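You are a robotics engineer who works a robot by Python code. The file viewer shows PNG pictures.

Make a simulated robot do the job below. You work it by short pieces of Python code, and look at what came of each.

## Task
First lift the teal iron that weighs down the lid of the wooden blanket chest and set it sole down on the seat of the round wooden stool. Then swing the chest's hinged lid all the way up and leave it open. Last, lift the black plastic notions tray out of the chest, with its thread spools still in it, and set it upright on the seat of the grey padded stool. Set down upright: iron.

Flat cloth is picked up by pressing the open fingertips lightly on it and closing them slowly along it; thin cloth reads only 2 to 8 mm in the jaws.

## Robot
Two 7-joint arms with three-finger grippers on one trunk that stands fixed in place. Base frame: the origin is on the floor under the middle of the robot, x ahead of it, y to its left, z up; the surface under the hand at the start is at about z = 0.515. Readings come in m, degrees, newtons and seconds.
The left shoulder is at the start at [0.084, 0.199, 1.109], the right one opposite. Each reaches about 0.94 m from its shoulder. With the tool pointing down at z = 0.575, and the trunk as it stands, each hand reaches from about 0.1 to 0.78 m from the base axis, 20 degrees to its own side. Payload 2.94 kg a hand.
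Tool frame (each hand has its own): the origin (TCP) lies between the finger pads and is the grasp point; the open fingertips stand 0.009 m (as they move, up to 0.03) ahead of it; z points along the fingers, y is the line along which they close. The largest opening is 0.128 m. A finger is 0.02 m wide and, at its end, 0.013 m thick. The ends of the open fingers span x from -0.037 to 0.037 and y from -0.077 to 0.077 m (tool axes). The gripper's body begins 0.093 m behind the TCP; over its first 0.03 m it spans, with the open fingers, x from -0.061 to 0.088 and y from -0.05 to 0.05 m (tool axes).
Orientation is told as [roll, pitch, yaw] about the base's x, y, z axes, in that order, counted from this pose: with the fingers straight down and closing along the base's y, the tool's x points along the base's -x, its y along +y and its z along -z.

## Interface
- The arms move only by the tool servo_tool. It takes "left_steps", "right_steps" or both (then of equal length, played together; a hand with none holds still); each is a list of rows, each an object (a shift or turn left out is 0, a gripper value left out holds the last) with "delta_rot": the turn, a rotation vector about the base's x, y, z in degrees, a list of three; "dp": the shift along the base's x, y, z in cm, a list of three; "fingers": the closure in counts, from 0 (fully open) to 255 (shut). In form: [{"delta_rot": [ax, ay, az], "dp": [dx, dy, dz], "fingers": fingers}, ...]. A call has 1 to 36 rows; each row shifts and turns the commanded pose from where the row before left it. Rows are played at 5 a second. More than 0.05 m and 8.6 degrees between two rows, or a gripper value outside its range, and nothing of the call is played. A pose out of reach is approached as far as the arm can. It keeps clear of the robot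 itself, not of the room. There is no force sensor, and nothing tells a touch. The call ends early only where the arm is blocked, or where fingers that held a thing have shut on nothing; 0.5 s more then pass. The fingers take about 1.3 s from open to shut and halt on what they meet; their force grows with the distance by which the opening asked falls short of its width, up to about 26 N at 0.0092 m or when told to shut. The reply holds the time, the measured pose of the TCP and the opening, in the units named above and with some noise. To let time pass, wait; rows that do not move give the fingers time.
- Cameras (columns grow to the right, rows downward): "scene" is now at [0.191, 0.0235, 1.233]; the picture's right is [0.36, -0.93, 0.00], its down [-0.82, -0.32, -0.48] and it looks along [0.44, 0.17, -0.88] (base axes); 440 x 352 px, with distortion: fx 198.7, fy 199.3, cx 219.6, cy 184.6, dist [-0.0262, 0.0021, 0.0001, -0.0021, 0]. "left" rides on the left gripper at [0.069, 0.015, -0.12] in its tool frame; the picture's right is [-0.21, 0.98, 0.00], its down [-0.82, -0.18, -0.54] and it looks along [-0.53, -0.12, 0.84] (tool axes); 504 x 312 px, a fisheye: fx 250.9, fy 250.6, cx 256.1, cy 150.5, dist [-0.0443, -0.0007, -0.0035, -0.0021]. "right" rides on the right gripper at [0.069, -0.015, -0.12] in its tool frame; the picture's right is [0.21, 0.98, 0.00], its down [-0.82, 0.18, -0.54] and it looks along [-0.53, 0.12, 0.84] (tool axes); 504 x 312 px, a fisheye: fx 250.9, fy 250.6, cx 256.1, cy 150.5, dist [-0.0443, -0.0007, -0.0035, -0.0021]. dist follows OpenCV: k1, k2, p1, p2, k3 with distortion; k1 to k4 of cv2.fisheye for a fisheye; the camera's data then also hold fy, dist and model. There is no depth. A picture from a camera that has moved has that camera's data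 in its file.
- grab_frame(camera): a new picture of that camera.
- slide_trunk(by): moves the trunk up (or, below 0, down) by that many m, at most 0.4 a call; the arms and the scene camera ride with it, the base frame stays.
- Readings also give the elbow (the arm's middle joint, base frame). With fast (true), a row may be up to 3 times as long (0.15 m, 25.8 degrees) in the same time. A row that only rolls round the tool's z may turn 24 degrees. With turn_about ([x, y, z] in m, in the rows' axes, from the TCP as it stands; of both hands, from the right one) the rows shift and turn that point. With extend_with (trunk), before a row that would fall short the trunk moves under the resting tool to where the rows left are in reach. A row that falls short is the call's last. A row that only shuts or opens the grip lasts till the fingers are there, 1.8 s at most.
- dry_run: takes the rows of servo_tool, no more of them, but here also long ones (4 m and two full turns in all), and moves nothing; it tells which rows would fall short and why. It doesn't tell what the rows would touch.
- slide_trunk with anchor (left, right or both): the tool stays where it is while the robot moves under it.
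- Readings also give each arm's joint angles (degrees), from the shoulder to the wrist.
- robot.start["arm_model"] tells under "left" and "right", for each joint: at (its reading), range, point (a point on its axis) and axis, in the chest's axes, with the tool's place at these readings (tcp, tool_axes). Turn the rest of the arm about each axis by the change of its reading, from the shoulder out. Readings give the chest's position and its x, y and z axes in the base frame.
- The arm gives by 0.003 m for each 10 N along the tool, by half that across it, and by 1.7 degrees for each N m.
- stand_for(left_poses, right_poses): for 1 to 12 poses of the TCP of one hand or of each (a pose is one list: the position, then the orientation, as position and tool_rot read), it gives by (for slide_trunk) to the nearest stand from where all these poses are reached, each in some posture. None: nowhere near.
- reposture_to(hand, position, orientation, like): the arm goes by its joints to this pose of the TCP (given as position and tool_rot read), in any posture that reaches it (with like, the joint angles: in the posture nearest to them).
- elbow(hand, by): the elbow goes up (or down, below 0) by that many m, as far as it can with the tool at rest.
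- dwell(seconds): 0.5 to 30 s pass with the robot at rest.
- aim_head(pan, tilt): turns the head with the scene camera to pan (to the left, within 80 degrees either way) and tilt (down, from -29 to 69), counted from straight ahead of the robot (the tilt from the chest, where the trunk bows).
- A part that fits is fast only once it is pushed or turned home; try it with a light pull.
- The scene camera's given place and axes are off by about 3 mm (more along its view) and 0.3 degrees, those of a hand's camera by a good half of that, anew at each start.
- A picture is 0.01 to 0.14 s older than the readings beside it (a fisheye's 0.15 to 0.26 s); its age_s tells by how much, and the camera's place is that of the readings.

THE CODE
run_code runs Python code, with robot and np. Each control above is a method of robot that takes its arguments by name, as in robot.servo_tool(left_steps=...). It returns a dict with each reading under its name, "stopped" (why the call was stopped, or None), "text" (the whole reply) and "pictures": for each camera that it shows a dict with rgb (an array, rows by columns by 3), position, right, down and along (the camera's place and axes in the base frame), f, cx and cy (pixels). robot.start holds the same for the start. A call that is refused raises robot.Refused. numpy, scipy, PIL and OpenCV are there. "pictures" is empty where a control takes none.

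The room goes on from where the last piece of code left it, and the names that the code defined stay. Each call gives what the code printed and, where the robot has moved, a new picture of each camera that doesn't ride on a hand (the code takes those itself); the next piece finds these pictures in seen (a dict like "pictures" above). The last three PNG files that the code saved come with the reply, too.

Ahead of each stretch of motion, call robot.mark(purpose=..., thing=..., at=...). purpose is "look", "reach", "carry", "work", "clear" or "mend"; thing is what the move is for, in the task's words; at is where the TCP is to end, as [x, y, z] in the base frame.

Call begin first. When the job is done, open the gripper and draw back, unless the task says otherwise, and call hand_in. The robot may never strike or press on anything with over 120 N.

Request:
begin()

```text
The code runs in /workdir/runs/start0.
t: 0.0
left_position: [0.4223, 0.4156, 1.1086]
left_tool_rot: [0.0, -0.1, 0.0]
left_width: 0.128
left_joint angles: [-5.6, 102.7, 70.4, 107.1, 111.2, -115.2, 31.7]
left_elbow: [0.1526, 0.5474, 1.1952]
right_position: [0.5624, -0.077, 1.0176]
right_tool_rot: [0.0, -0.1, -0.1]
right_width: 0.1277
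right_joint angles: [112.4, 58.9, -49.8, 104.4, -83.8, 110.6, -107.7]
right_elbow: [0.4362, -0.3663, 1.1364]
trunk travel left (down, up): [-0.322, 0.225]
chest position: [0.0697, 0.0006, 1.1186]
chest axes: [[0.8344, -0.0002, -0.5512], [0.0002, 1.0, 0.0], [0.5512, -0.0001, 0.8344]]
head pan, tilt: [21.3, 61.5]
at 0 s; pictures: scene
```

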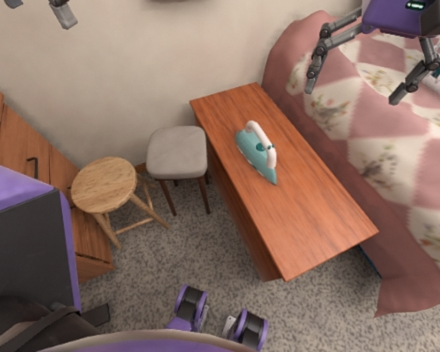

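```python
import cv2, pickle
from PIL import Image
print(robot.start.keys())
print(robot.start['arm_model'])
def show(p,name,s=3):
    Image.fromarray(p['rgb']).resize((p['rgb'].shape[1]*s,p['rgb'].shape[0]*s),Image.BICUBIC).save(name)
P={}
for c in ['scene','left','right']:
    r=robot.grab_frame(camera=c); P[c+'0']=r['pictures'][c]; show(P[c+'0'],c+'.png')
    print({k:v for k,v in P[c+'0'].items() if k!='rgb'})
print(r['text'])
```

```text
dict_keys(['stopped', 'text', 't', 'left_position', 'left_tool_rot', 'left_width', 'left_joint angles', 'left_elbow', 'right_position', 'right_tool_rot', 'right_width', 'right_joint angles', 'right_elbow', 'trunk travel left (down, up)', 'chest position', 'chest axes', 'head pan, tilt', 'pictures', 'arm_model'])
{'left': {'at': [-5.62, 102.72, 70.44, 107.13, 111.2, -115.17, 31.65], 'range': [[-66.0, 170.0], [-23.0, 147.0], [-147.0, 147.0], [2.0, 144.0], [-164.0, 164.0], [-115.0, 115.0], [-172.0, 172.0]], 'point': [[0.02, 0.1256, 0.0], [0.0179, 0.1985, 0.0001], [0.0171, 0.3051, 0.0242], [0.0284, 0.5474, 0.108], [0.076, 0.5237, 0.2065], [0.1694, 0.4152, 0.3846], [0.1997, 0.4152, 0.3387]], 'axis': [[0.0, -0.9553, -0.2955], [0.9952, 0.029, -0.0936], [0.0076, -0.9753, -0.2205], [0.905, 0.1005, -0.4133], [-0.4087, 0.4749, -0.7794], [-0.4372, -0.8515, -0.2896], [-0.5513, -0.0007, 0.8343]], 'slides': [False, False, False, False, False, False, False], 'tcp': [0.3006, 0.4154, 0.186], 'tool_axes': [[-0.8343, -0.0004, -0.5513], [-0.0007, 1.0, 0.0004], [0.5513, 0.0007, -0.8343]]}, 'right': {'at': [112.39, 58.87, -49.83, 104.42, -83.82, 110.55, -107.73], 'range': [[-66.0, 170.0], [-23.0, 147.0], [-147.0, 147.0], [2.0, 144.0], [-164.0, 164.0], [-115.0, 115.0], [-172.0, 172.0]], 'point': [[0.02, -0.1256, 0.0], [0.0399, -0.1898, 0.0284], [0.1154, -0.25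, 0.0796], [0.2983, -0.3661, 0.2172], [0.3258, -0.2809, 0.2844], [0.3361, -0.0772, 0.3875], [0.3664, -0.0772, 0.3416]], 'axis': [[0.0, -0.9553, 0.2955], [0.3809, -0.2732, -0.8833], [0.6906, -0.5512, 0.4683], [-0.6877, -0.2998, 0.6613], [0.045, 0.8914, 0.4509], [-0.7944, 0.3056, -0.5249], [0.5513, 0.0004, -0.8343]], 'slides': [False, False, False, False, False, False, False], 'tcp': [0.4673, -0.0771, 0.1889], 'tool_axes': [[-0.8343, 0.0012, -0.5513], [0.0008, 1.0, 0.001], [0.5513, 0.0004, -0.8343]]}}
{'position': array([0.191 , 0.0235, 1.233 ]), 'right': array([ 0.363 , -0.9318,  0.    ]), 'down': array([-0.8187, -0.319 , -0.4774]), 'along': array([ 0.4448,  0.1733, -0.8787]), 'f': 198.7, 'cx': 219.6, 'cy': 184.6, 'fy': 199.3, 'dist': array([-0.0262,  0.0021,  0.0001, -0.0021,  0.    ]), 'model': 'radial', 'age_s': 0.015}
{'position': array([0.3532, 0.4305, 1.2272]), 'right': array([0.2135, 0.9769, 0.0014]), 'down': array([ 0.8216, -0.1803,  0.5408]), 'along': array([ 0.5286, -0.1144, -0.8411]), 'f': 250.9, 'cx': 256.1, 'cy': 150.5, 'fy': 250.6, 'dist': array([-0.0443, -0.0007, -0.0035, -0.0021]), 'model': 'fisheye', 'age_s': 0.202}
{'position': array([ 0.4951, -0.093 ,  1.1388]), 'right': array([-0.2138,  0.9769,  0.0011]), 'down': array([0.8212, 0.1791, 0.5418]), 'along': array([ 0.5291,  0.1167, -0.8405]), 'f': 250.9, 'cx': 256.1, 'cy': 150.5, 'fy': 250.6, 'dist': array([-0.0443, -0.0007, -0.0035, -0.0021]), 'model': 'fisheye', 'age_s': 0.2}
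taken
at 0 s; pictures: scene.png, left.png, right.png
```

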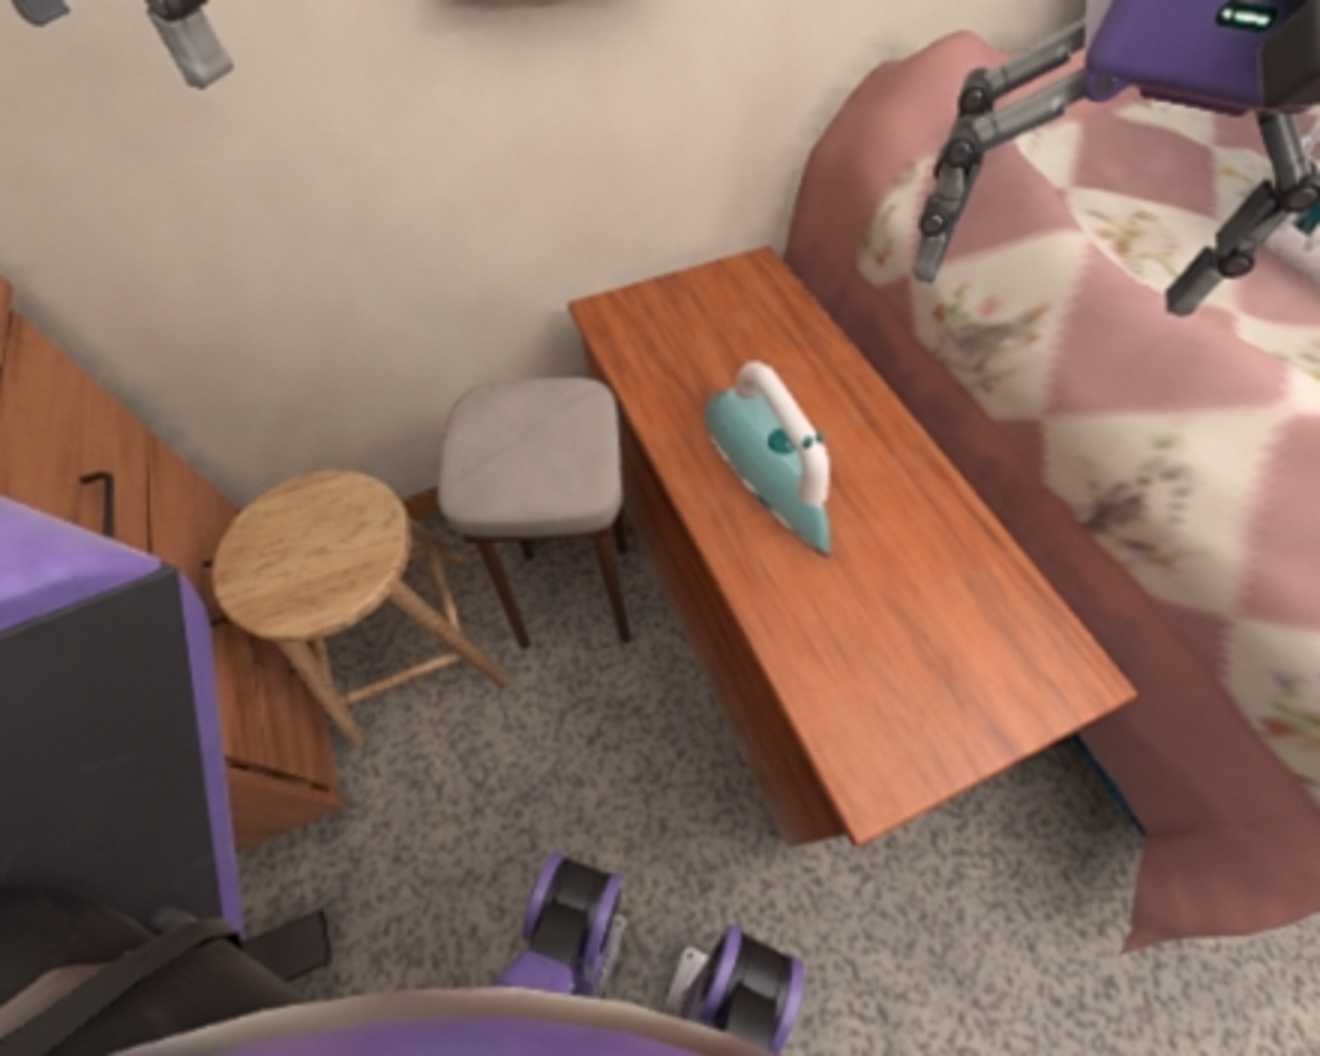

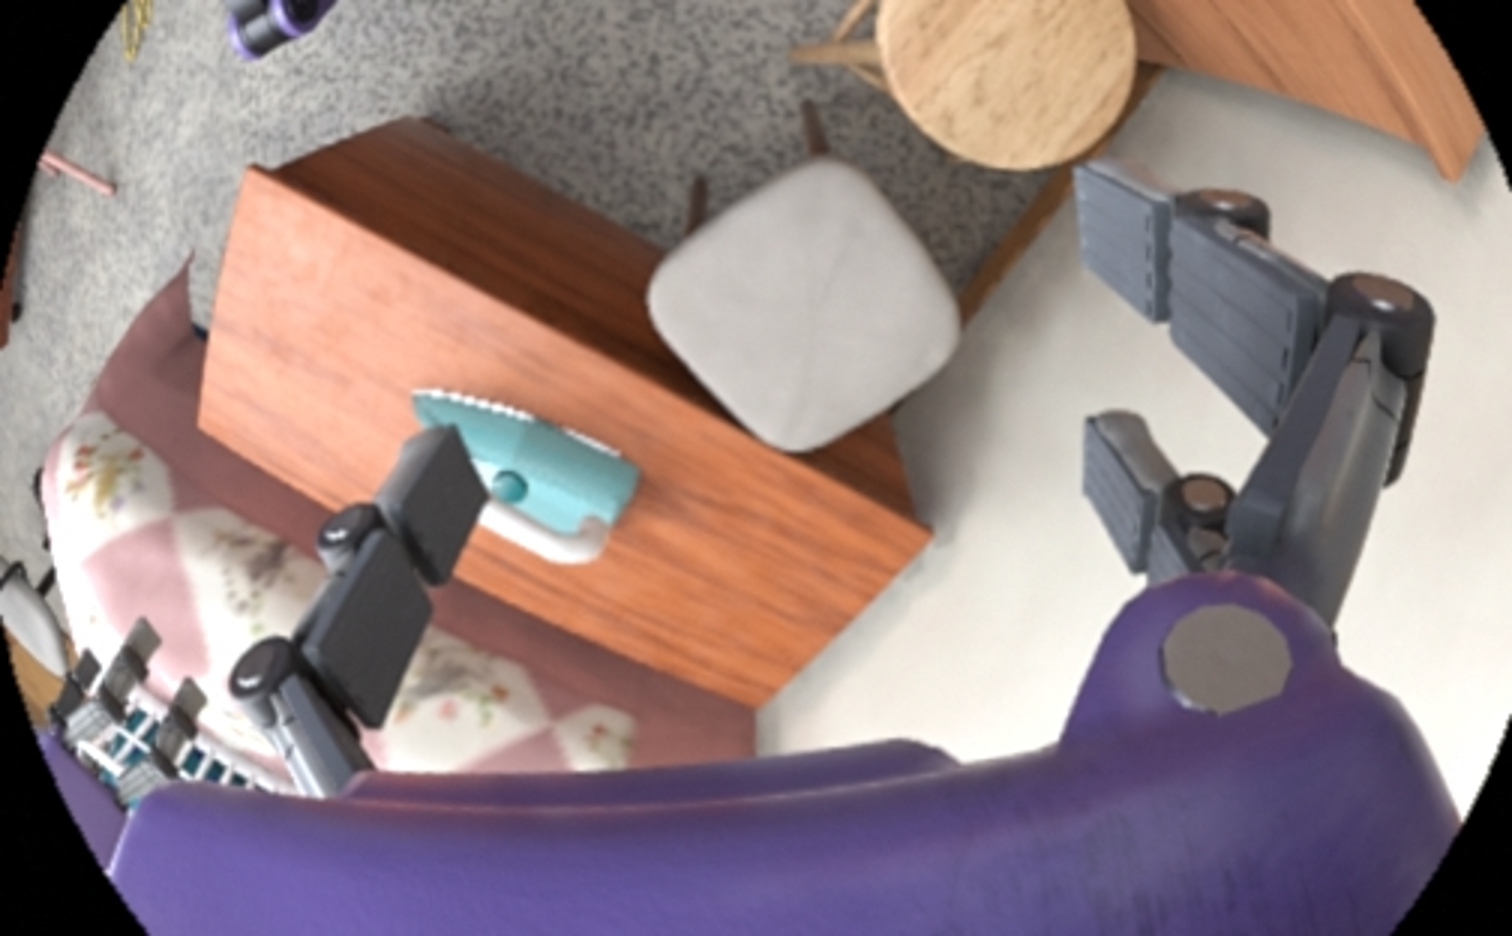

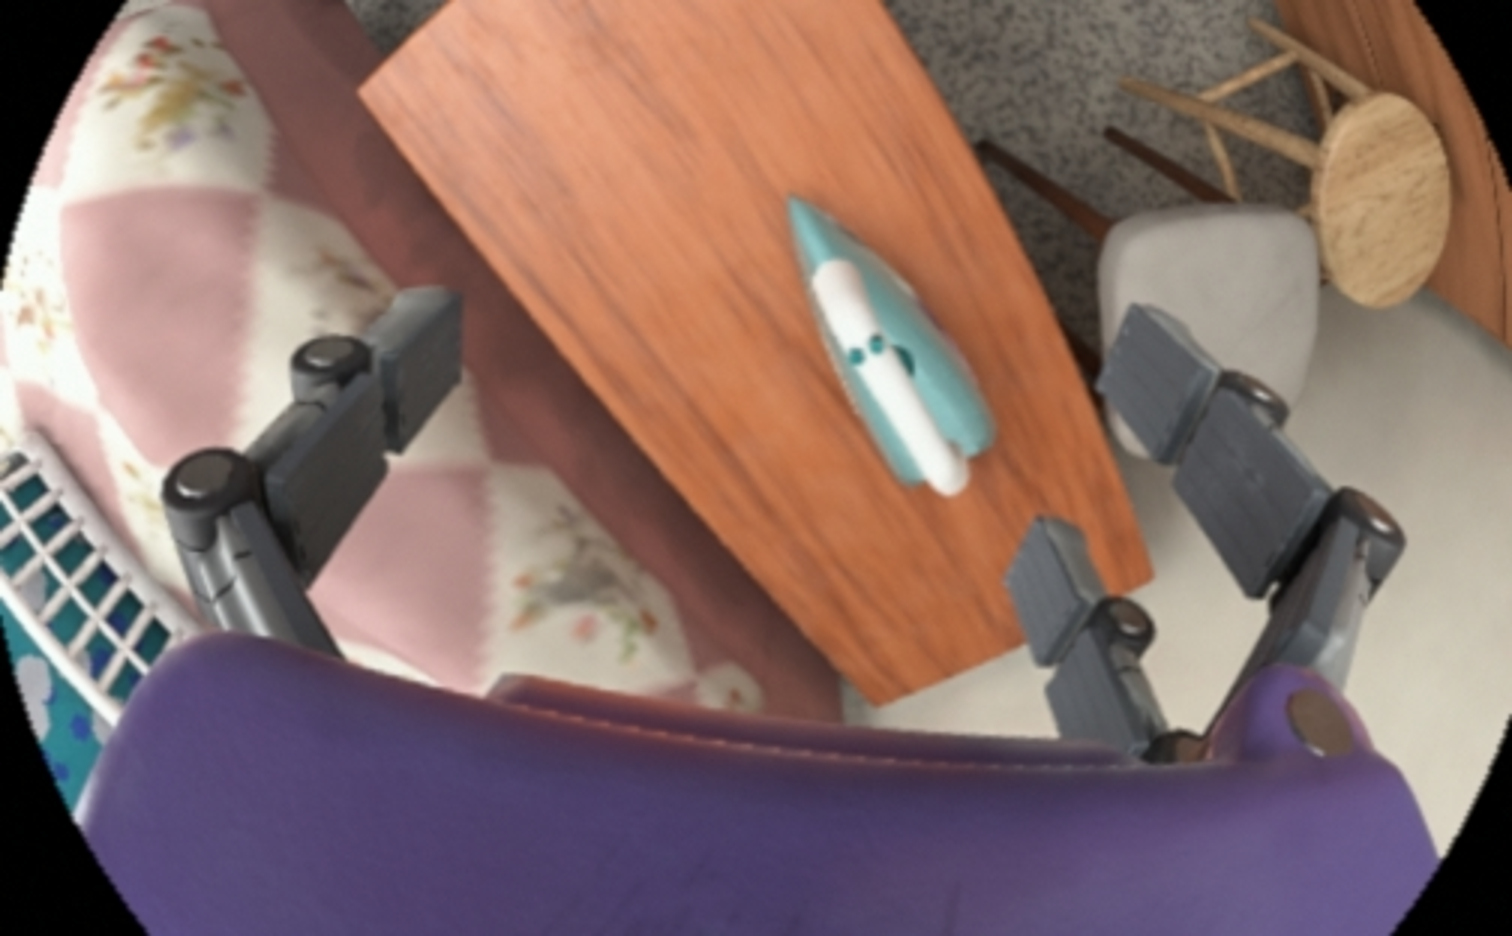

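```python
from scipy.spatial.transform import Rotation as Rot
np.set_printoptions(precision=4,suppress=True)
def KD(p):
    return np.array([[p['f'],0,p['cx']],[0,p['fy'],p['cy']],[0,0,1.]]),np.array(p['dist'],float)
def CR(p): return np.array([p['right'],p['down'],p['along']]).T
def ray(p,uv,s=3):
    uv=(np.array(uv,float)+.5)/s-.5
    K,D=KD(p)
    if p['model']=='fisheye': n=cv2.fisheye.undistortPoints(uv.reshape(1,1,2),K,D).ravel()
    else: n=cv2.undistortPoints(uv.reshape(1,1,2),K,D).ravel()
    d=CR(p)@np.array([n[0],n[1],1]); return np.array(p['position']),d/np.linalg.norm(d)
def proj(p,X,s=3):
    X=np.atleast_2d(np.array(X,float)); c=(X-p['position'])@CR(p); K,D=KD(p)
    if p['model']=='fisheye':
        r=np.hypot(c[:,0],c[:,1]); th=np.arctan2(r,c[:,2]); td=th*(1+D[0]*th**2+D[1]*th**4+D[2]*th**6+D[3]*th**8)
        uv=np.c_[K[0,0]*td*c[:,0]/r+K[0,2],K[1,1]*td*c[:,1]/r+K[1,2]]
    else: uv=cv2.projectPoints(c,np.zeros(3),np.zeros(3),K,D)[0].reshape(-1,2)
    return (uv+.5)*s-.5
def onz(p,uv,z,s=3):
    o,d=ray(p,uv,s); return o+d*(z-o[2])/d[2]
def tri(*obs,s=3):
    A=np.zeros((3,3));b=np.zeros(3);rs=[ray(p,uv,s) for p,uv in obs]
    for o,d in rs:
        M=np.eye(3)-np.outer(d,d);A+=M;b+=M@o
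    X=np.linalg.solve(A,b)
    return X,[round(float(np.linalg.norm(np.cross(X-o,d))),4) for o,d in rs]
S,L,R=P['scene0'],P['left0'],P['right0']
print('front far',tri((S,(569,304)),(L,(932,534)),(R,(1154,577))))
print('back far',tri((S,(768,247)),(L,(759,709)),(R,(879,707))))
print('back near',tri((S,(1137,694)),(L,(197,425)),(R,(358,91))))
print('front near',tri((S,(858,841)),(L,(248,165))))
print('iron tip',tri((S,(829,555)),(L,(413,394)),(R,(790,194))))
print('dial',tri((S,(780,441)),(L,(509,487)),(R,(900,360))))
print('btn1',tri((S,(807,442)),(R,(877,344))))
print('btn2',tri((S,(819,438)),(R,(856,356))))
print('chest foot',onz(S,(795,842),0),onz(L,(420,118),0))
def crop(p,box,name,s=8):
    x0,y0,x1,y1=box
    im=Image.fromarray(p['rgb'][y0:y1,x0:x1]).resize(((x1-x0)*s,(y1-y0)*s),Image.BICUBIC); im.save(name)
crop(S,(220,105,300,195),'a.png',12);crop(R,(245,55,345,175),'b.png',9);crop(L,(125,115,225,200),'c.png',10)
```

```text
front far (array([0.9639, 0.5027, 0.5175]), [0.0049, 0.004, 0.0028])
back far (array([1.2469, 0.2183, 0.5216]), [0.0056, 0.0023, 0.0039])
back near (array([ 0.5847, -0.4537,  0.5159]), [0.0037, 0.0046, 0.0049])
front near (array([ 0.2978, -0.1656,  0.5136]), [0.0045, 0.0045])
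iron tip (array([ 0.628 , -0.0476,  0.5297]), [0.0029, 0.002, 0.002])
dial (array([0.7274, 0.0632, 0.6035]), [0.0039, 0.0024, 0.0034])
btn1 (array([0.6894, 0.0261, 0.6643]), [0.0009, 0.0009])
btn2 (array([0.702 , 0.0142, 0.6632]), [0.0012, 0.0012])
chest foot [ 0.3371 -0.193   0.    ] [ 0.3235 -0.1787  0.    ]
at 0 s; pictures: a.png, b.png, c.png
```

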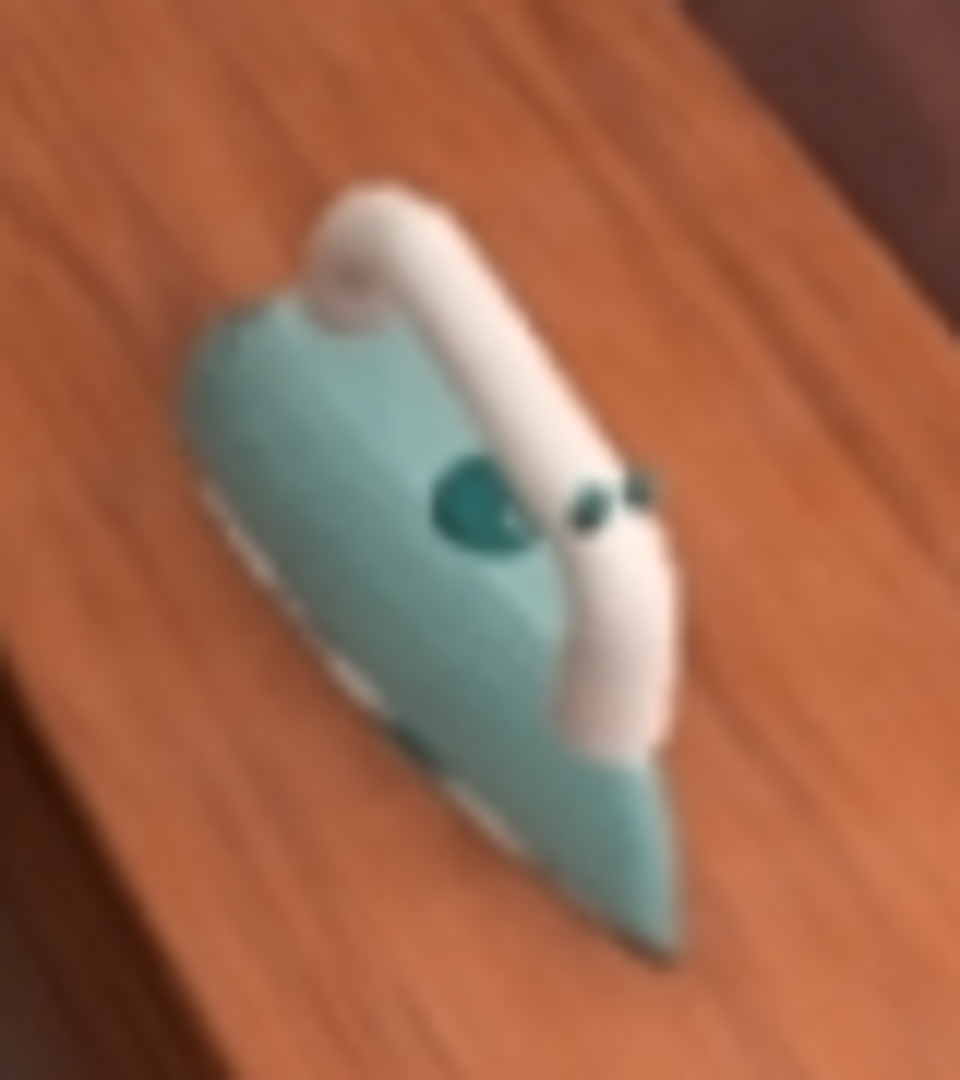

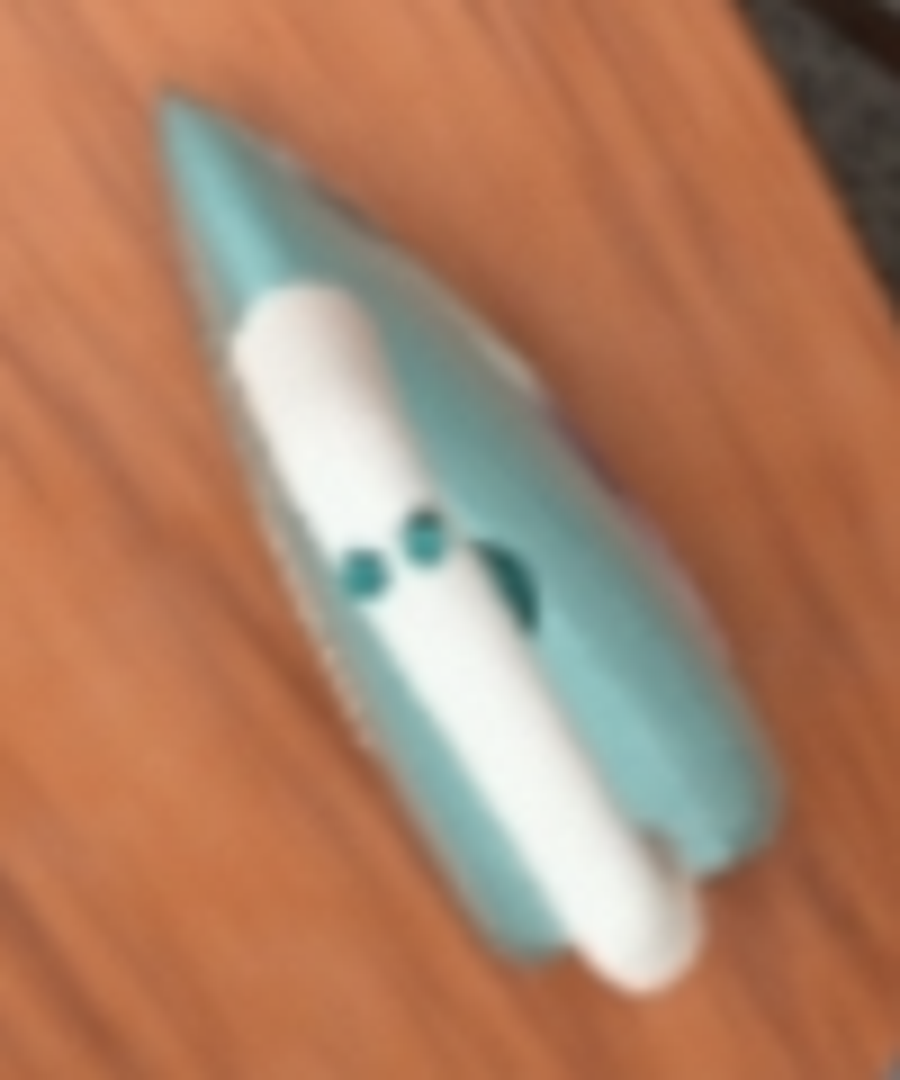

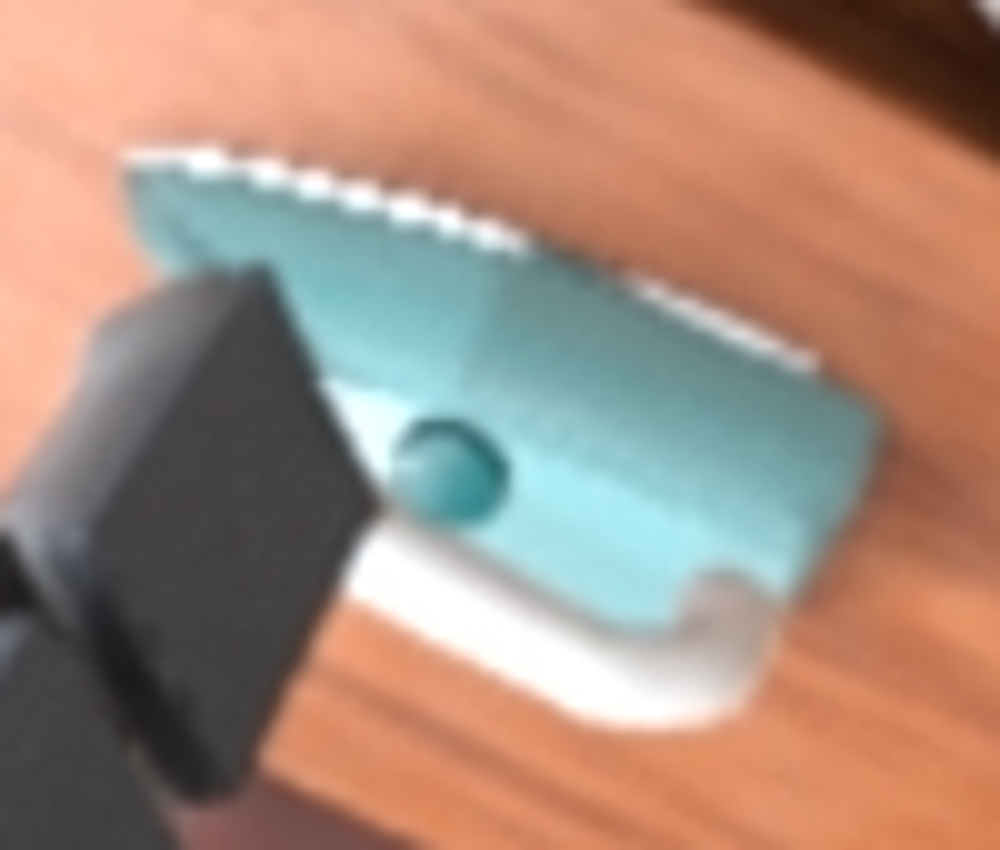

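```python
from scipy.optimize import least_squares
from PIL import ImageDraw
def grab(c,n=4):
    ps=[robot.grab_frame(camera=c)['pictures'][c] for _ in range(n)]
    p=dict(ps[-1]); p['rgb']=np.mean([q['rgb'].astype(float) for q in ps],0).round().astype(np.uint8)
    for k in ['position','right','down','along']: p[k]=np.mean([q[k] for q in ps],0)
    return p
S,L,R=grab('scene'),grab('left'),grab('right')
def gcrop(p,box,name,s=8,pts=None,gam=1.0,lines=None):
    # box in 3x coordinates, ticks in 3x coordinates
    x0,y0,x1,y1=[int(v//3) for v in box]
    a=(255*(p['rgb'][y0:y1,x0:x1]/255.)**gam).astype(np.uint8)
    im=Image.fromarray(a).resize((a.shape[1]*s,a.shape[0]*s),Image.BICUBIC); d=ImageDraw.Draw(im)
    f=lambda X,Y:(((X+.5)/3-x0)*s-.5,((Y+.5)/3-y0)*s-.5)
    for X in range(0,1600,50):
        u,_=f(X,0)
        if 0<=u<im.size[0]: d.line([u,0,u,12],fill='yellow'); d.text((u+2,12),str(X),fill='yellow')
        _,v=f(0,X)
        if 0<=v<im.size[1]: d.line([0,v,12,v],fill='yellow'); d.text((14,v-4),str(X),fill='yellow')
    if pts is not None:
        for X,Y in proj(p,pts):
            u,v=f(X,Y); d.ellipse([u-2,v-2,u+2,v+2],fill='red')
    im.save(name)
obs=[(S,[(330,470),(280,484),(238,516),(216,560),(380,483),(406,512)]),(L,[(1020,168),(940,146),(1090,146),(1132,85),(1133,20),(890,85),(879,30)]),(R,[(1385,91),(1430,128),(1450,195),(1438,265),(1380,307)])]
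def res(x):
    return [np.hypot(*(onz(p,uv,x[2])[:2]-x[:2]))-x[3] for p,l in obs for uv in l]
f=least_squares(res,[.3,.65,.5,.15]);print(f.x,f.fun)
rs=f.x
circ=np.array([[rs[0]+rs[3]*np.cos(a),rs[1]+rs[3]*np.sin(a),rs[2]] for a in np.linspace(0,6.28,40)])
gcrop(S,(180,340,680,760),'a.png',7,circ);gcrop(L,(620,0,1180,480),'b.png',6,circ);gcrop(R,(950,0,1500,480),'c.png',6,circ)
```

```text
[0.4053 0.6778 0.4514 0.1439] [ 0.0002 -0.0033 -0.0056 -0.0087  0.0008  0.0069 -0.0046 -0.0018 -0.0015
  0.0016  0.005  -0.0019 -0.0016  0.0051 -0.004   0.003   0.0114 -0.0009]
at 0 s; pictures: a.png, b.png, c.png
```

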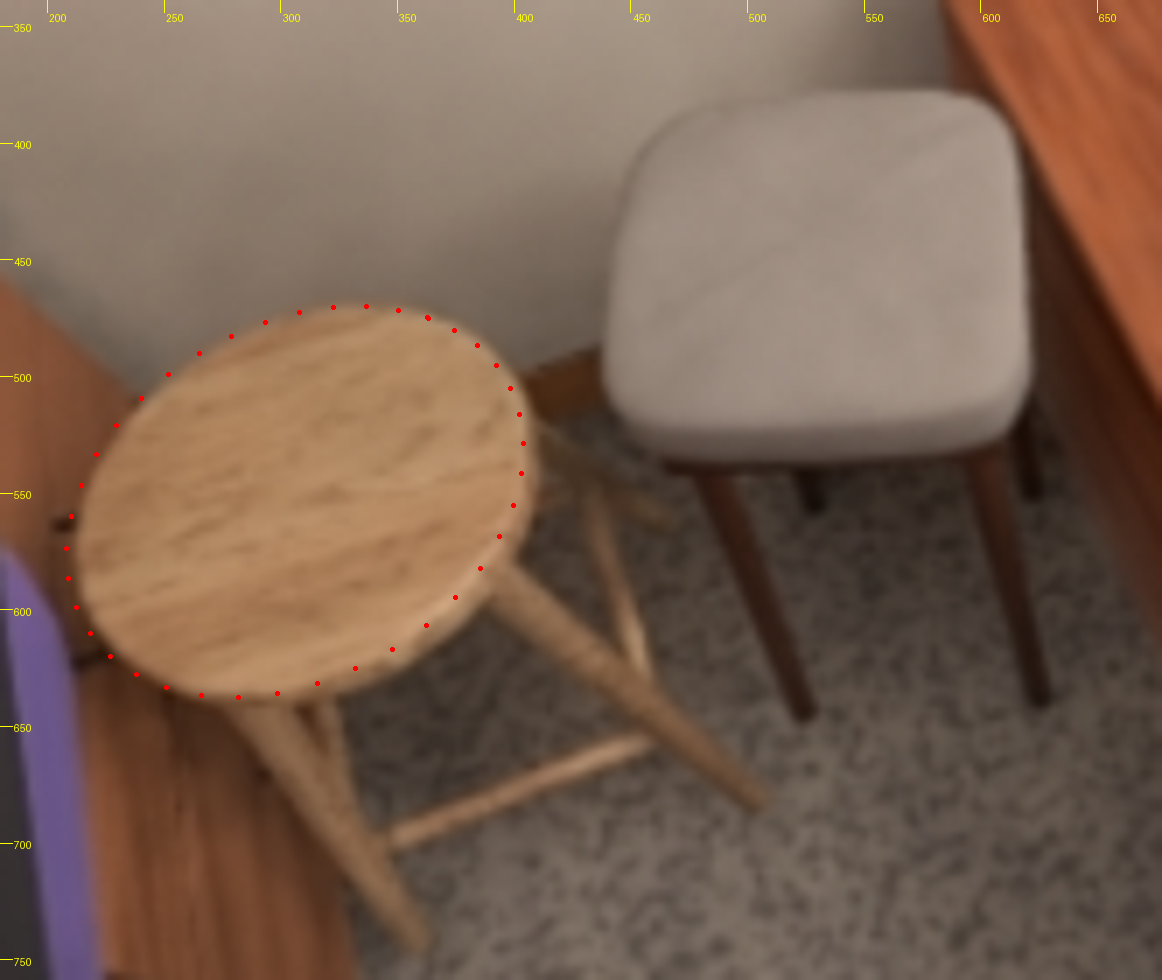

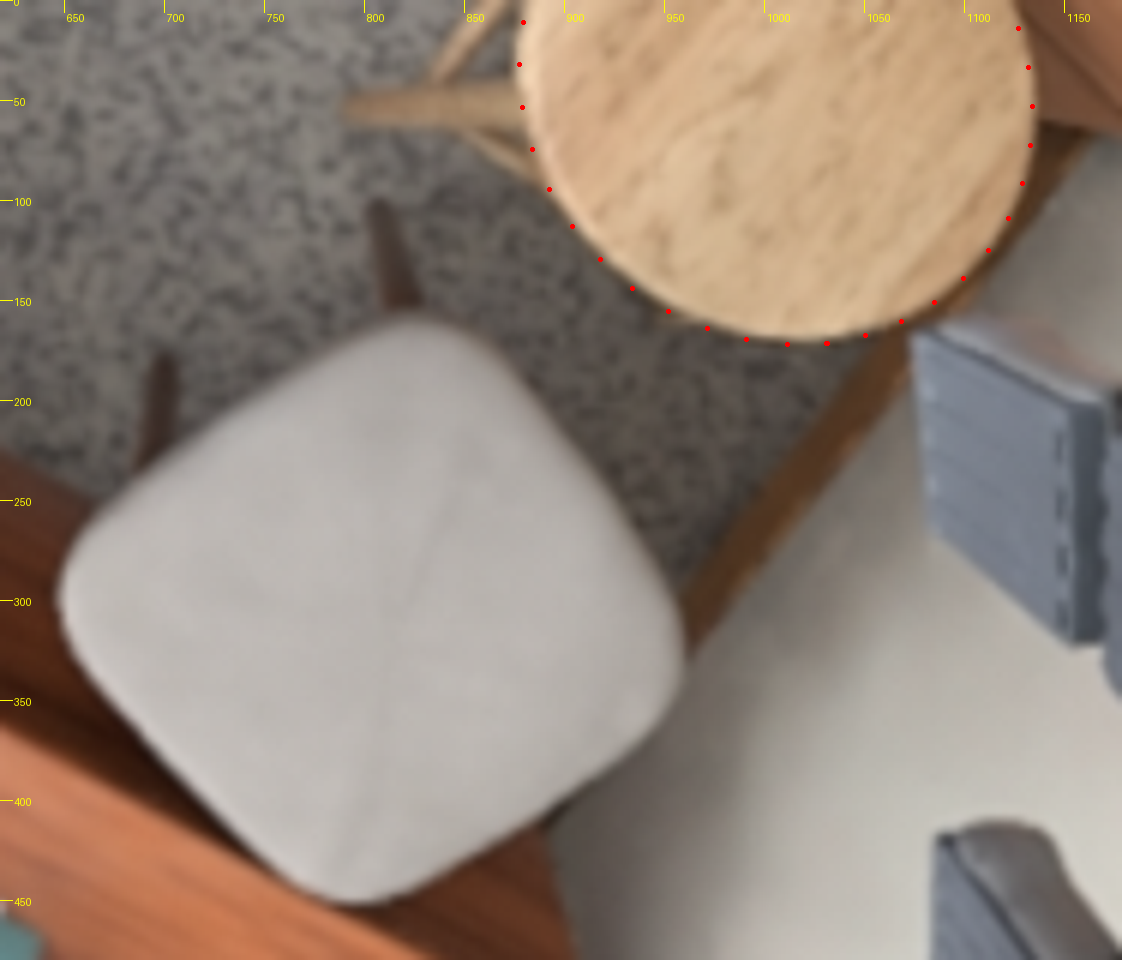

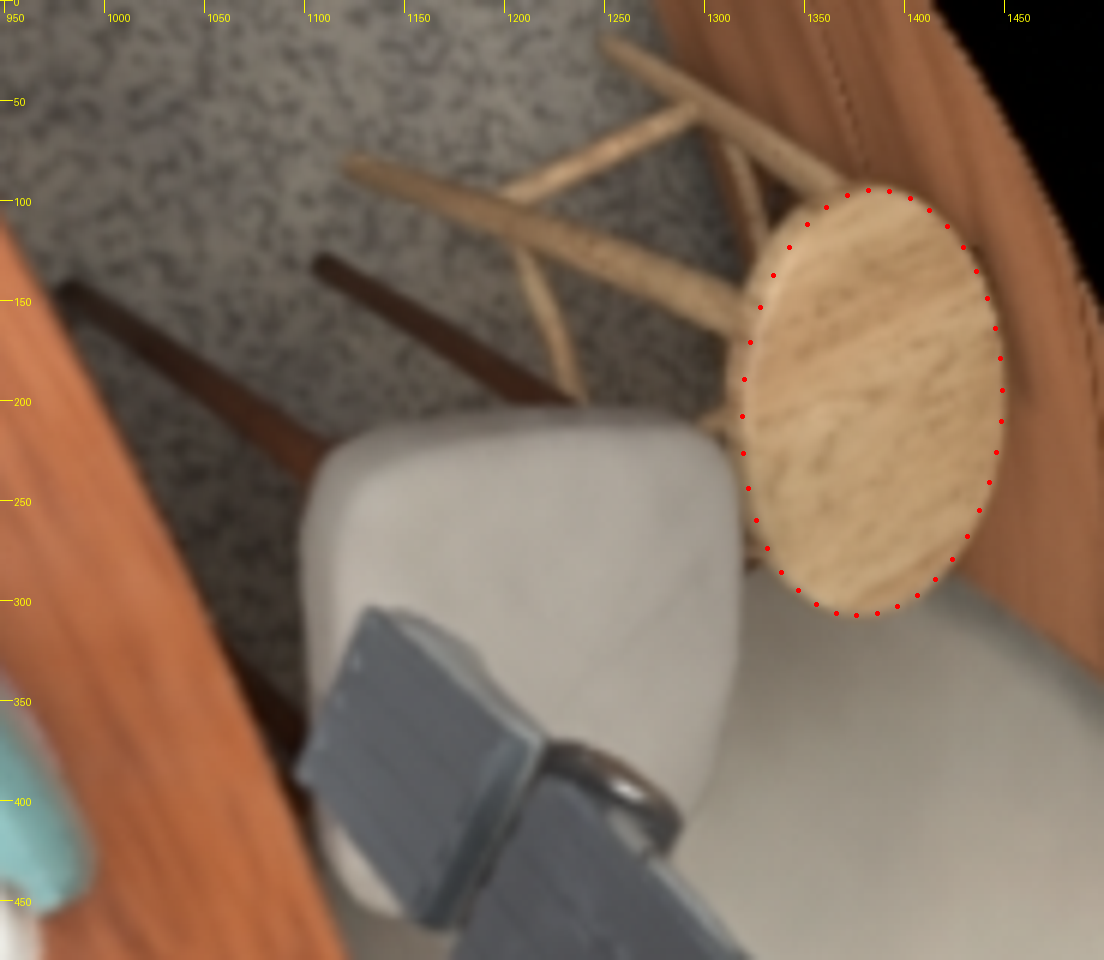

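```python
def rect(p,z,x0,x1,y0,y1,res=0.002):
    xs=np.arange(x1,x0,-res);ys=np.arange(y1,y0,-res)
    Y,X=np.meshgrid(ys,xs);W=np.c_[X.ravel(),Y.ravel(),np.full(X.size,z)]
    uv=proj(p,W,1).astype(np.float32).reshape(X.shape+(2,))
    return cv2.remap(p['rgb'],uv[...,0],uv[...,1],cv2.INTER_CUBIC)
Image.fromarray(np.hstack([rect(p,0,0,1.1,-.2,1.1,.0025) for p in (S,L,R)])).save('a.png')
Image.fromarray(np.hstack([rect(p,.515,.2,1.4,-.55,.9,.0025) for p in (S,L,R)])).save('b.png')
print('wall',onz(L,(958,292),0),onz(L,(1058,172),0),onz(L,(1140,75),0))
print('wardrobe',onz(S,(343,803),0),onz(L,(1160,66),0),onz(R,(1278,5),0))
```

```text
wall [0.8658 0.6619 0.    ] [0.67  0.871 0.   ] [0.504  1.0541 0.    ]
wardrobe [0.0852 0.6391 0.    ] [0.488  1.0987 0.    ] [0.1213 0.7292 0.    ]
at 0 s; pictures: a.png, b.png
```

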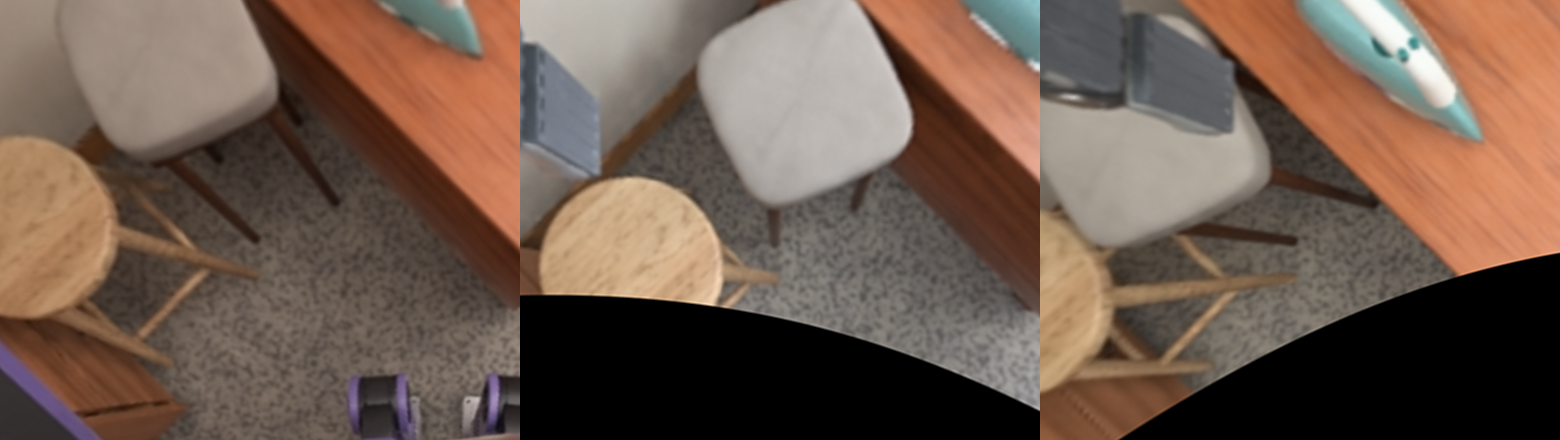

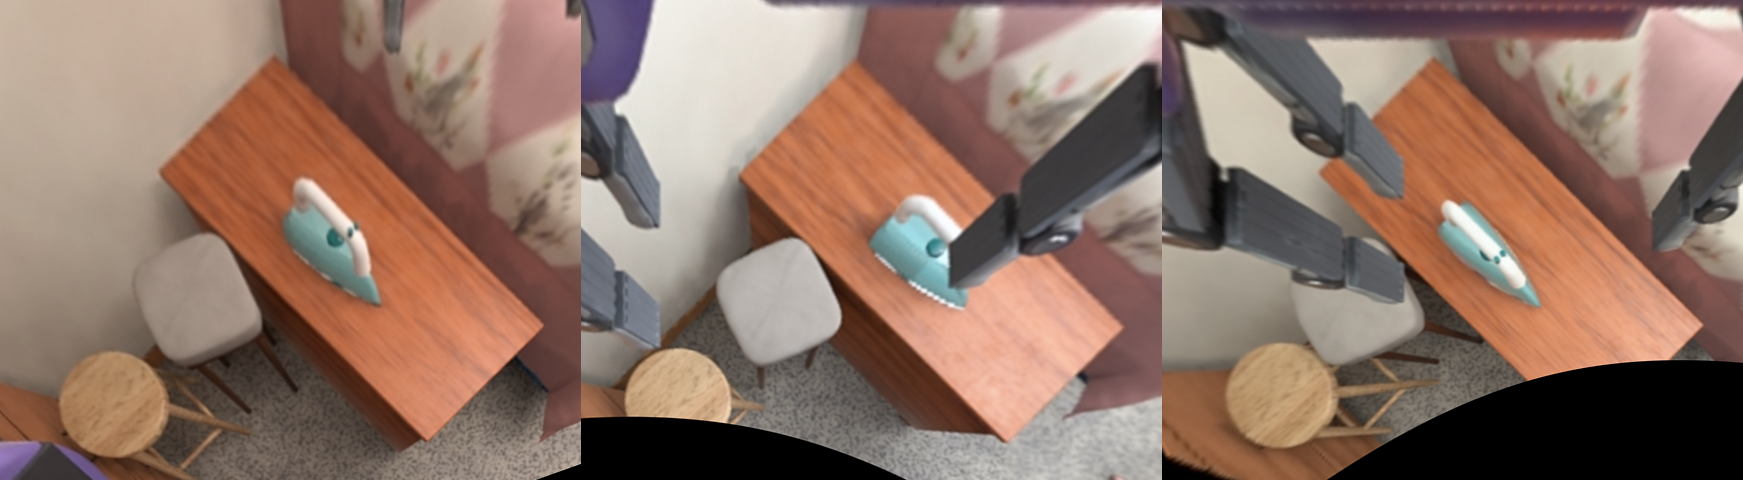

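```python
print('cabinet top corner',tri((S,(8,285)),(L,(1455,180))))
def patch(p,c,z,h,res):
    g=cv2.cvtColor(rect(p,z,c[0]-h-1e-9,c[0]+h,c[1]-h-1e-9,c[1]+h,res),cv2.COLOR_RGB2GRAY).astype(np.float32)
    return cv2.GaussianBlur(g,(0,0),.002/res)-cv2.GaussianBlur(g,(0,0),.012/res)
def match(p,q,c,z,h=.04,m=.03,res=.001):
    a=patch(p,c,z,h,res);b=patch(q,c,z,h+m,res)
    r=cv2.matchTemplate(b,a,cv2.TM_CCOEFF_NORMED);_,mx,_,loc=cv2.minMaxLoc(r)
    d=np.array([m-loc[1]*res,m-loc[0]*res])
    return mx,d,proj(p,[c[0],c[1],z])[0],proj(q,[c[0]+d[0],c[1]+d[1],z])[0]
tracks=[]
for x in np.arange(.2,.6,.08):
  for y in np.arange(-.35,.55,.08):
    t={}
    for n,q in (('L',L),('R',R)):
        mx,d,a,b=match(S,q,(x,y),0)
        if mx>.72: t['S']=a;t[n]=b;print(round(x,2),round(y,2),n,round(mx,2),d)
    if t: tracks.append(('floor',t))
for c in [(.9639,.5027),(1.2469,.2183),(.5847,-.4537),(.2978,-.1656)]:
    for n,q in (('L',L),('R',R)):
        print(c,n,match(S,q,c,.515,h=.03)[:2])
```

```text
cabinet top corner (array([0.5052, 1.0732, 0.732 ]), [0.0062, 0.0062])
0.2 -0.35 L 0.96 [-0.007  0.002]
0.2 -0.27 L 0.94 [-0.007  0.002]
0.2 -0.19 L 0.87 [-0.007  0.001]
0.2 -0.11 L 0.82 [-0.008  0.001]
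0.28 -0.19 L 0.76 [-0.009  0.002]
0.28 -0.11 L 0.96 [-0.008  0.001]
0.28 -0.03 L 0.97 [-0.008  0.001]
0.28 0.05 L 0.96 [-0.009  0.001]
0.28 0.13 L 0.78 [-0.007  0.   ]
0.28 0.53 R 0.74 [-0.005  0.005]
0.36 -0.03 L 0.97 [-0.008  0.001]
0.36 0.05 L 0.97 [-0.009  0.001]
0.36 0.13 L 0.97 [-0.009  0.001]
0.36 0.21 L 0.96 [-0.009  0.001]
0.36 0.29 L 0.94 [-0.01   0.001]
0.36 0.37 L 0.97 [-0.01   0.001]
0.36 0.37 R 0.85 [-0.005  0.005]
0.36 0.45 R 0.93 [-0.006  0.004]
0.36 0.53 R 0.86 [-0.007  0.006]
0.44 -0.03 L 0.88 [-0.009  0.002]
0.44 0.05 L 0.95 [-0.009  0.001]
0.44 0.13 L 0.97 [-0.009  0.001]
0.44 0.21 L 0.98 [-0.009  0.001]
0.44 0.21 R 0.97 [-0.004  0.005]
0.44 0.29 L 0.97 [-0.01   0.001]
0.44 0.29 R 0.97 [-0.005  0.005]
0.44 0.37 L 0.92 [-0.01   0.001]
0.44 0.37 R 0.92 [-0.005  0.005]
0.44 0.45 L 0.85 [-0.011  0.001]
0.52 0.05 L 0.87 [-0.009  0.001]
0.52 0.13 L 0.97 [-0.01   0.001]
0.52 0.21 L 0.95 [-0.01   0.001]
0.52 0.29 L 0.96 [-0.01   0.001]
0.52 0.29 R 0.96 [-0.005  0.005]
0.52 0.37 L 0.96 [-0.01   0.001]
0.52 0.37 R 0.96 [-0.005  0.005]
(0.9639, 0.5027) L (0.7136281132698059, array([-0.015,  0.007]))
(0.9639, 0.5027) R (0.9243914484977722, array([0.   , 0.004]))
(1.2469, 0.2183) L (0.7729213833808899, array([-0.03 ,  0.027]))
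(1.2469, 0.2183) R (0.902161180973053, array([-0.004,  0.007]))
(0.5847, -0.4537) L (0.9562698006629944, array([-0.005,  0.004]))
(0.5847, -0.4537) R (0.9747445583343506, array([0.001, 0.007]))
(0.2978, -0.1656) L (0.6672124266624451, array([-0.002,  0.001]))
(0.2978, -0.1656) R (0.0, array([0.03, 0.03]))
at 0 s; pictures: none, as the robot has not moved
```

```python
CAL={'S':np.zeros(6),'L':np.zeros(6),'R':np.zeros(6)}
def cal(p,e):
    q=dict(p);C=CR(p);q['position']=np.array(p['position'])+C@e[:3];C2=C@Rot.from_rotvec(e[3:]).as_matrix()
    q['right'],q['down'],q['along']=C2.T;return q
RAW={'S':S,'L':L,'R':R}
for c,ns in [((.9639,.5027),'R'),((1.2469,.2183),'R'),((.5847,-.4537),'LR')]:
    t={}
    for n in ns:
        mx,d,a,b=match(S,RAW[n],c,.515,h=.03);t['S']=a;t[n]=b
    tracks.append(('lid',t))
tracks+= [('lid',{'S':(569,304),'L':(932,534),'R':(1154,577)}),('lid',{'S':(768,247),'L':(759,709),'R':(879,707)}),('lid',{'S':(858,841),'L':(248,165)})]
def ba(x):
    cs={n:cal(RAW[n],x[6*i:6*i+6]) for i,n in enumerate('SLR')}
    r=[]
    for k,t in tracks:
        z=x[18] if k=='floor' else x[19]
        X=np.array([onz(cs[n],uv,z)[:2] for n,uv in t.items()])
        r+=list((X-X.mean(0)).ravel()/(.001 if k=='floor' else .002))
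    for i,s in enumerate((1,.6,.6)):
        r+=list(x[6*i:6*i+3]/(np.array([.002,.002,.004])*s))+list(x[6*i+3:6*i+6]/(np.radians(.22)*s))
    r+=[x[18]/.003,(x[19]-.515)/.002]
    return r
x0=np.zeros(20);x0[19]=.515
f=least_squares(ba,x0);print(f.x,np.std(f.fun))
for i,n in enumerate('SLR'): CAL[n]=f.x[6*i:6*i+6]
S,L,R=[cal(RAW[n],CAL[n]) for n in 'SLR']
print('front far',tri((S,(569,304)),(L,(932,534)),(R,(1154,577))))
print('back far',tri((S,(768,247)),(L,(759,709)),(R,(879,707))))
print('back near',tri((S,(1137,694)),(L,(197,425)),(R,(358,91))))
print('front near',tri((S,(858,841)),(L,(248,165))))
print('iron tip',tri((S,(829,555)),(L,(413,394)),(R,(790,194))))
print('dial',tri((S,(781,441)),(L,(509,487))))
print('btn1',tri((S,(807.5,441.5)),(R,(876,344))))
print('btn2',tri((S,(819,437.5)),(R,(856,356))))
obs=[(S,[(330,469),(280,482),(238,512),(214,560),(380,480),(406,512)]),(L,[(1020,170),(940,146),(1090,148),(1131,85),(1132,20),(890,85),(878,30)]),(R,[(1385,91),(1432,126),(1450,195),(1435,265),(1380,308)])]
f=least_squares(res,[.3,.65,.5,.15]);print(f.x,f.fun);rs=f.x
gcrop(S,(680,330,880,570),'a.png',12);gcrop(R,(750,170,1030,520),'b.png',9);gcrop(L,(390,360,670,590),'c.png',10)
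```

```text
[-0.0008  0.0021 -0.0012 -0.0013 -0.0032 -0.0033  0.0008  0.0011  0.0013
 -0.001   0.0002 -0.0018 -0.0004 -0.0007 -0.0005  0.0019 -0.0017 -0.0002
  0.0034  0.514 ] 0.4403115217392791
front far (array([0.9653, 0.5057, 0.5132]), [0.0009, 0.0001, 0.0008])
back far (array([1.2509, 0.2205, 0.5169]), [0.0024, 0.0021, 0.0013])
back near (array([ 0.5855, -0.4549,  0.5143]), [0.0013, 0.001, 0.0019])
front near (array([ 0.2982, -0.1669,  0.5104]), [0.0014, 0.0014])
iron tip (array([ 0.6287, -0.0478,  0.5266]), [0.001, 0.0018, 0.001])
dial (array([0.7353, 0.0615, 0.5949]), [0.0013, 0.0013])
btn1 (array([0.6923, 0.027 , 0.6561]), [0.0006, 0.0006])
btn2 (array([0.705 , 0.0156, 0.6549]), [0.0003, 0.0003])
[0.4031 0.6805 0.4462 0.1465] [-0.0011 -0.0003  0.0011 -0.003  -0.0004  0.0009  0.0006  0.0007  0.0018
 -0.001  -0.0003 -0.0012 -0.0019  0.0029 -0.0004  0.0006  0.0021 -0.0011]
at 0 s; pictures: a.png, b.png, c.png
```

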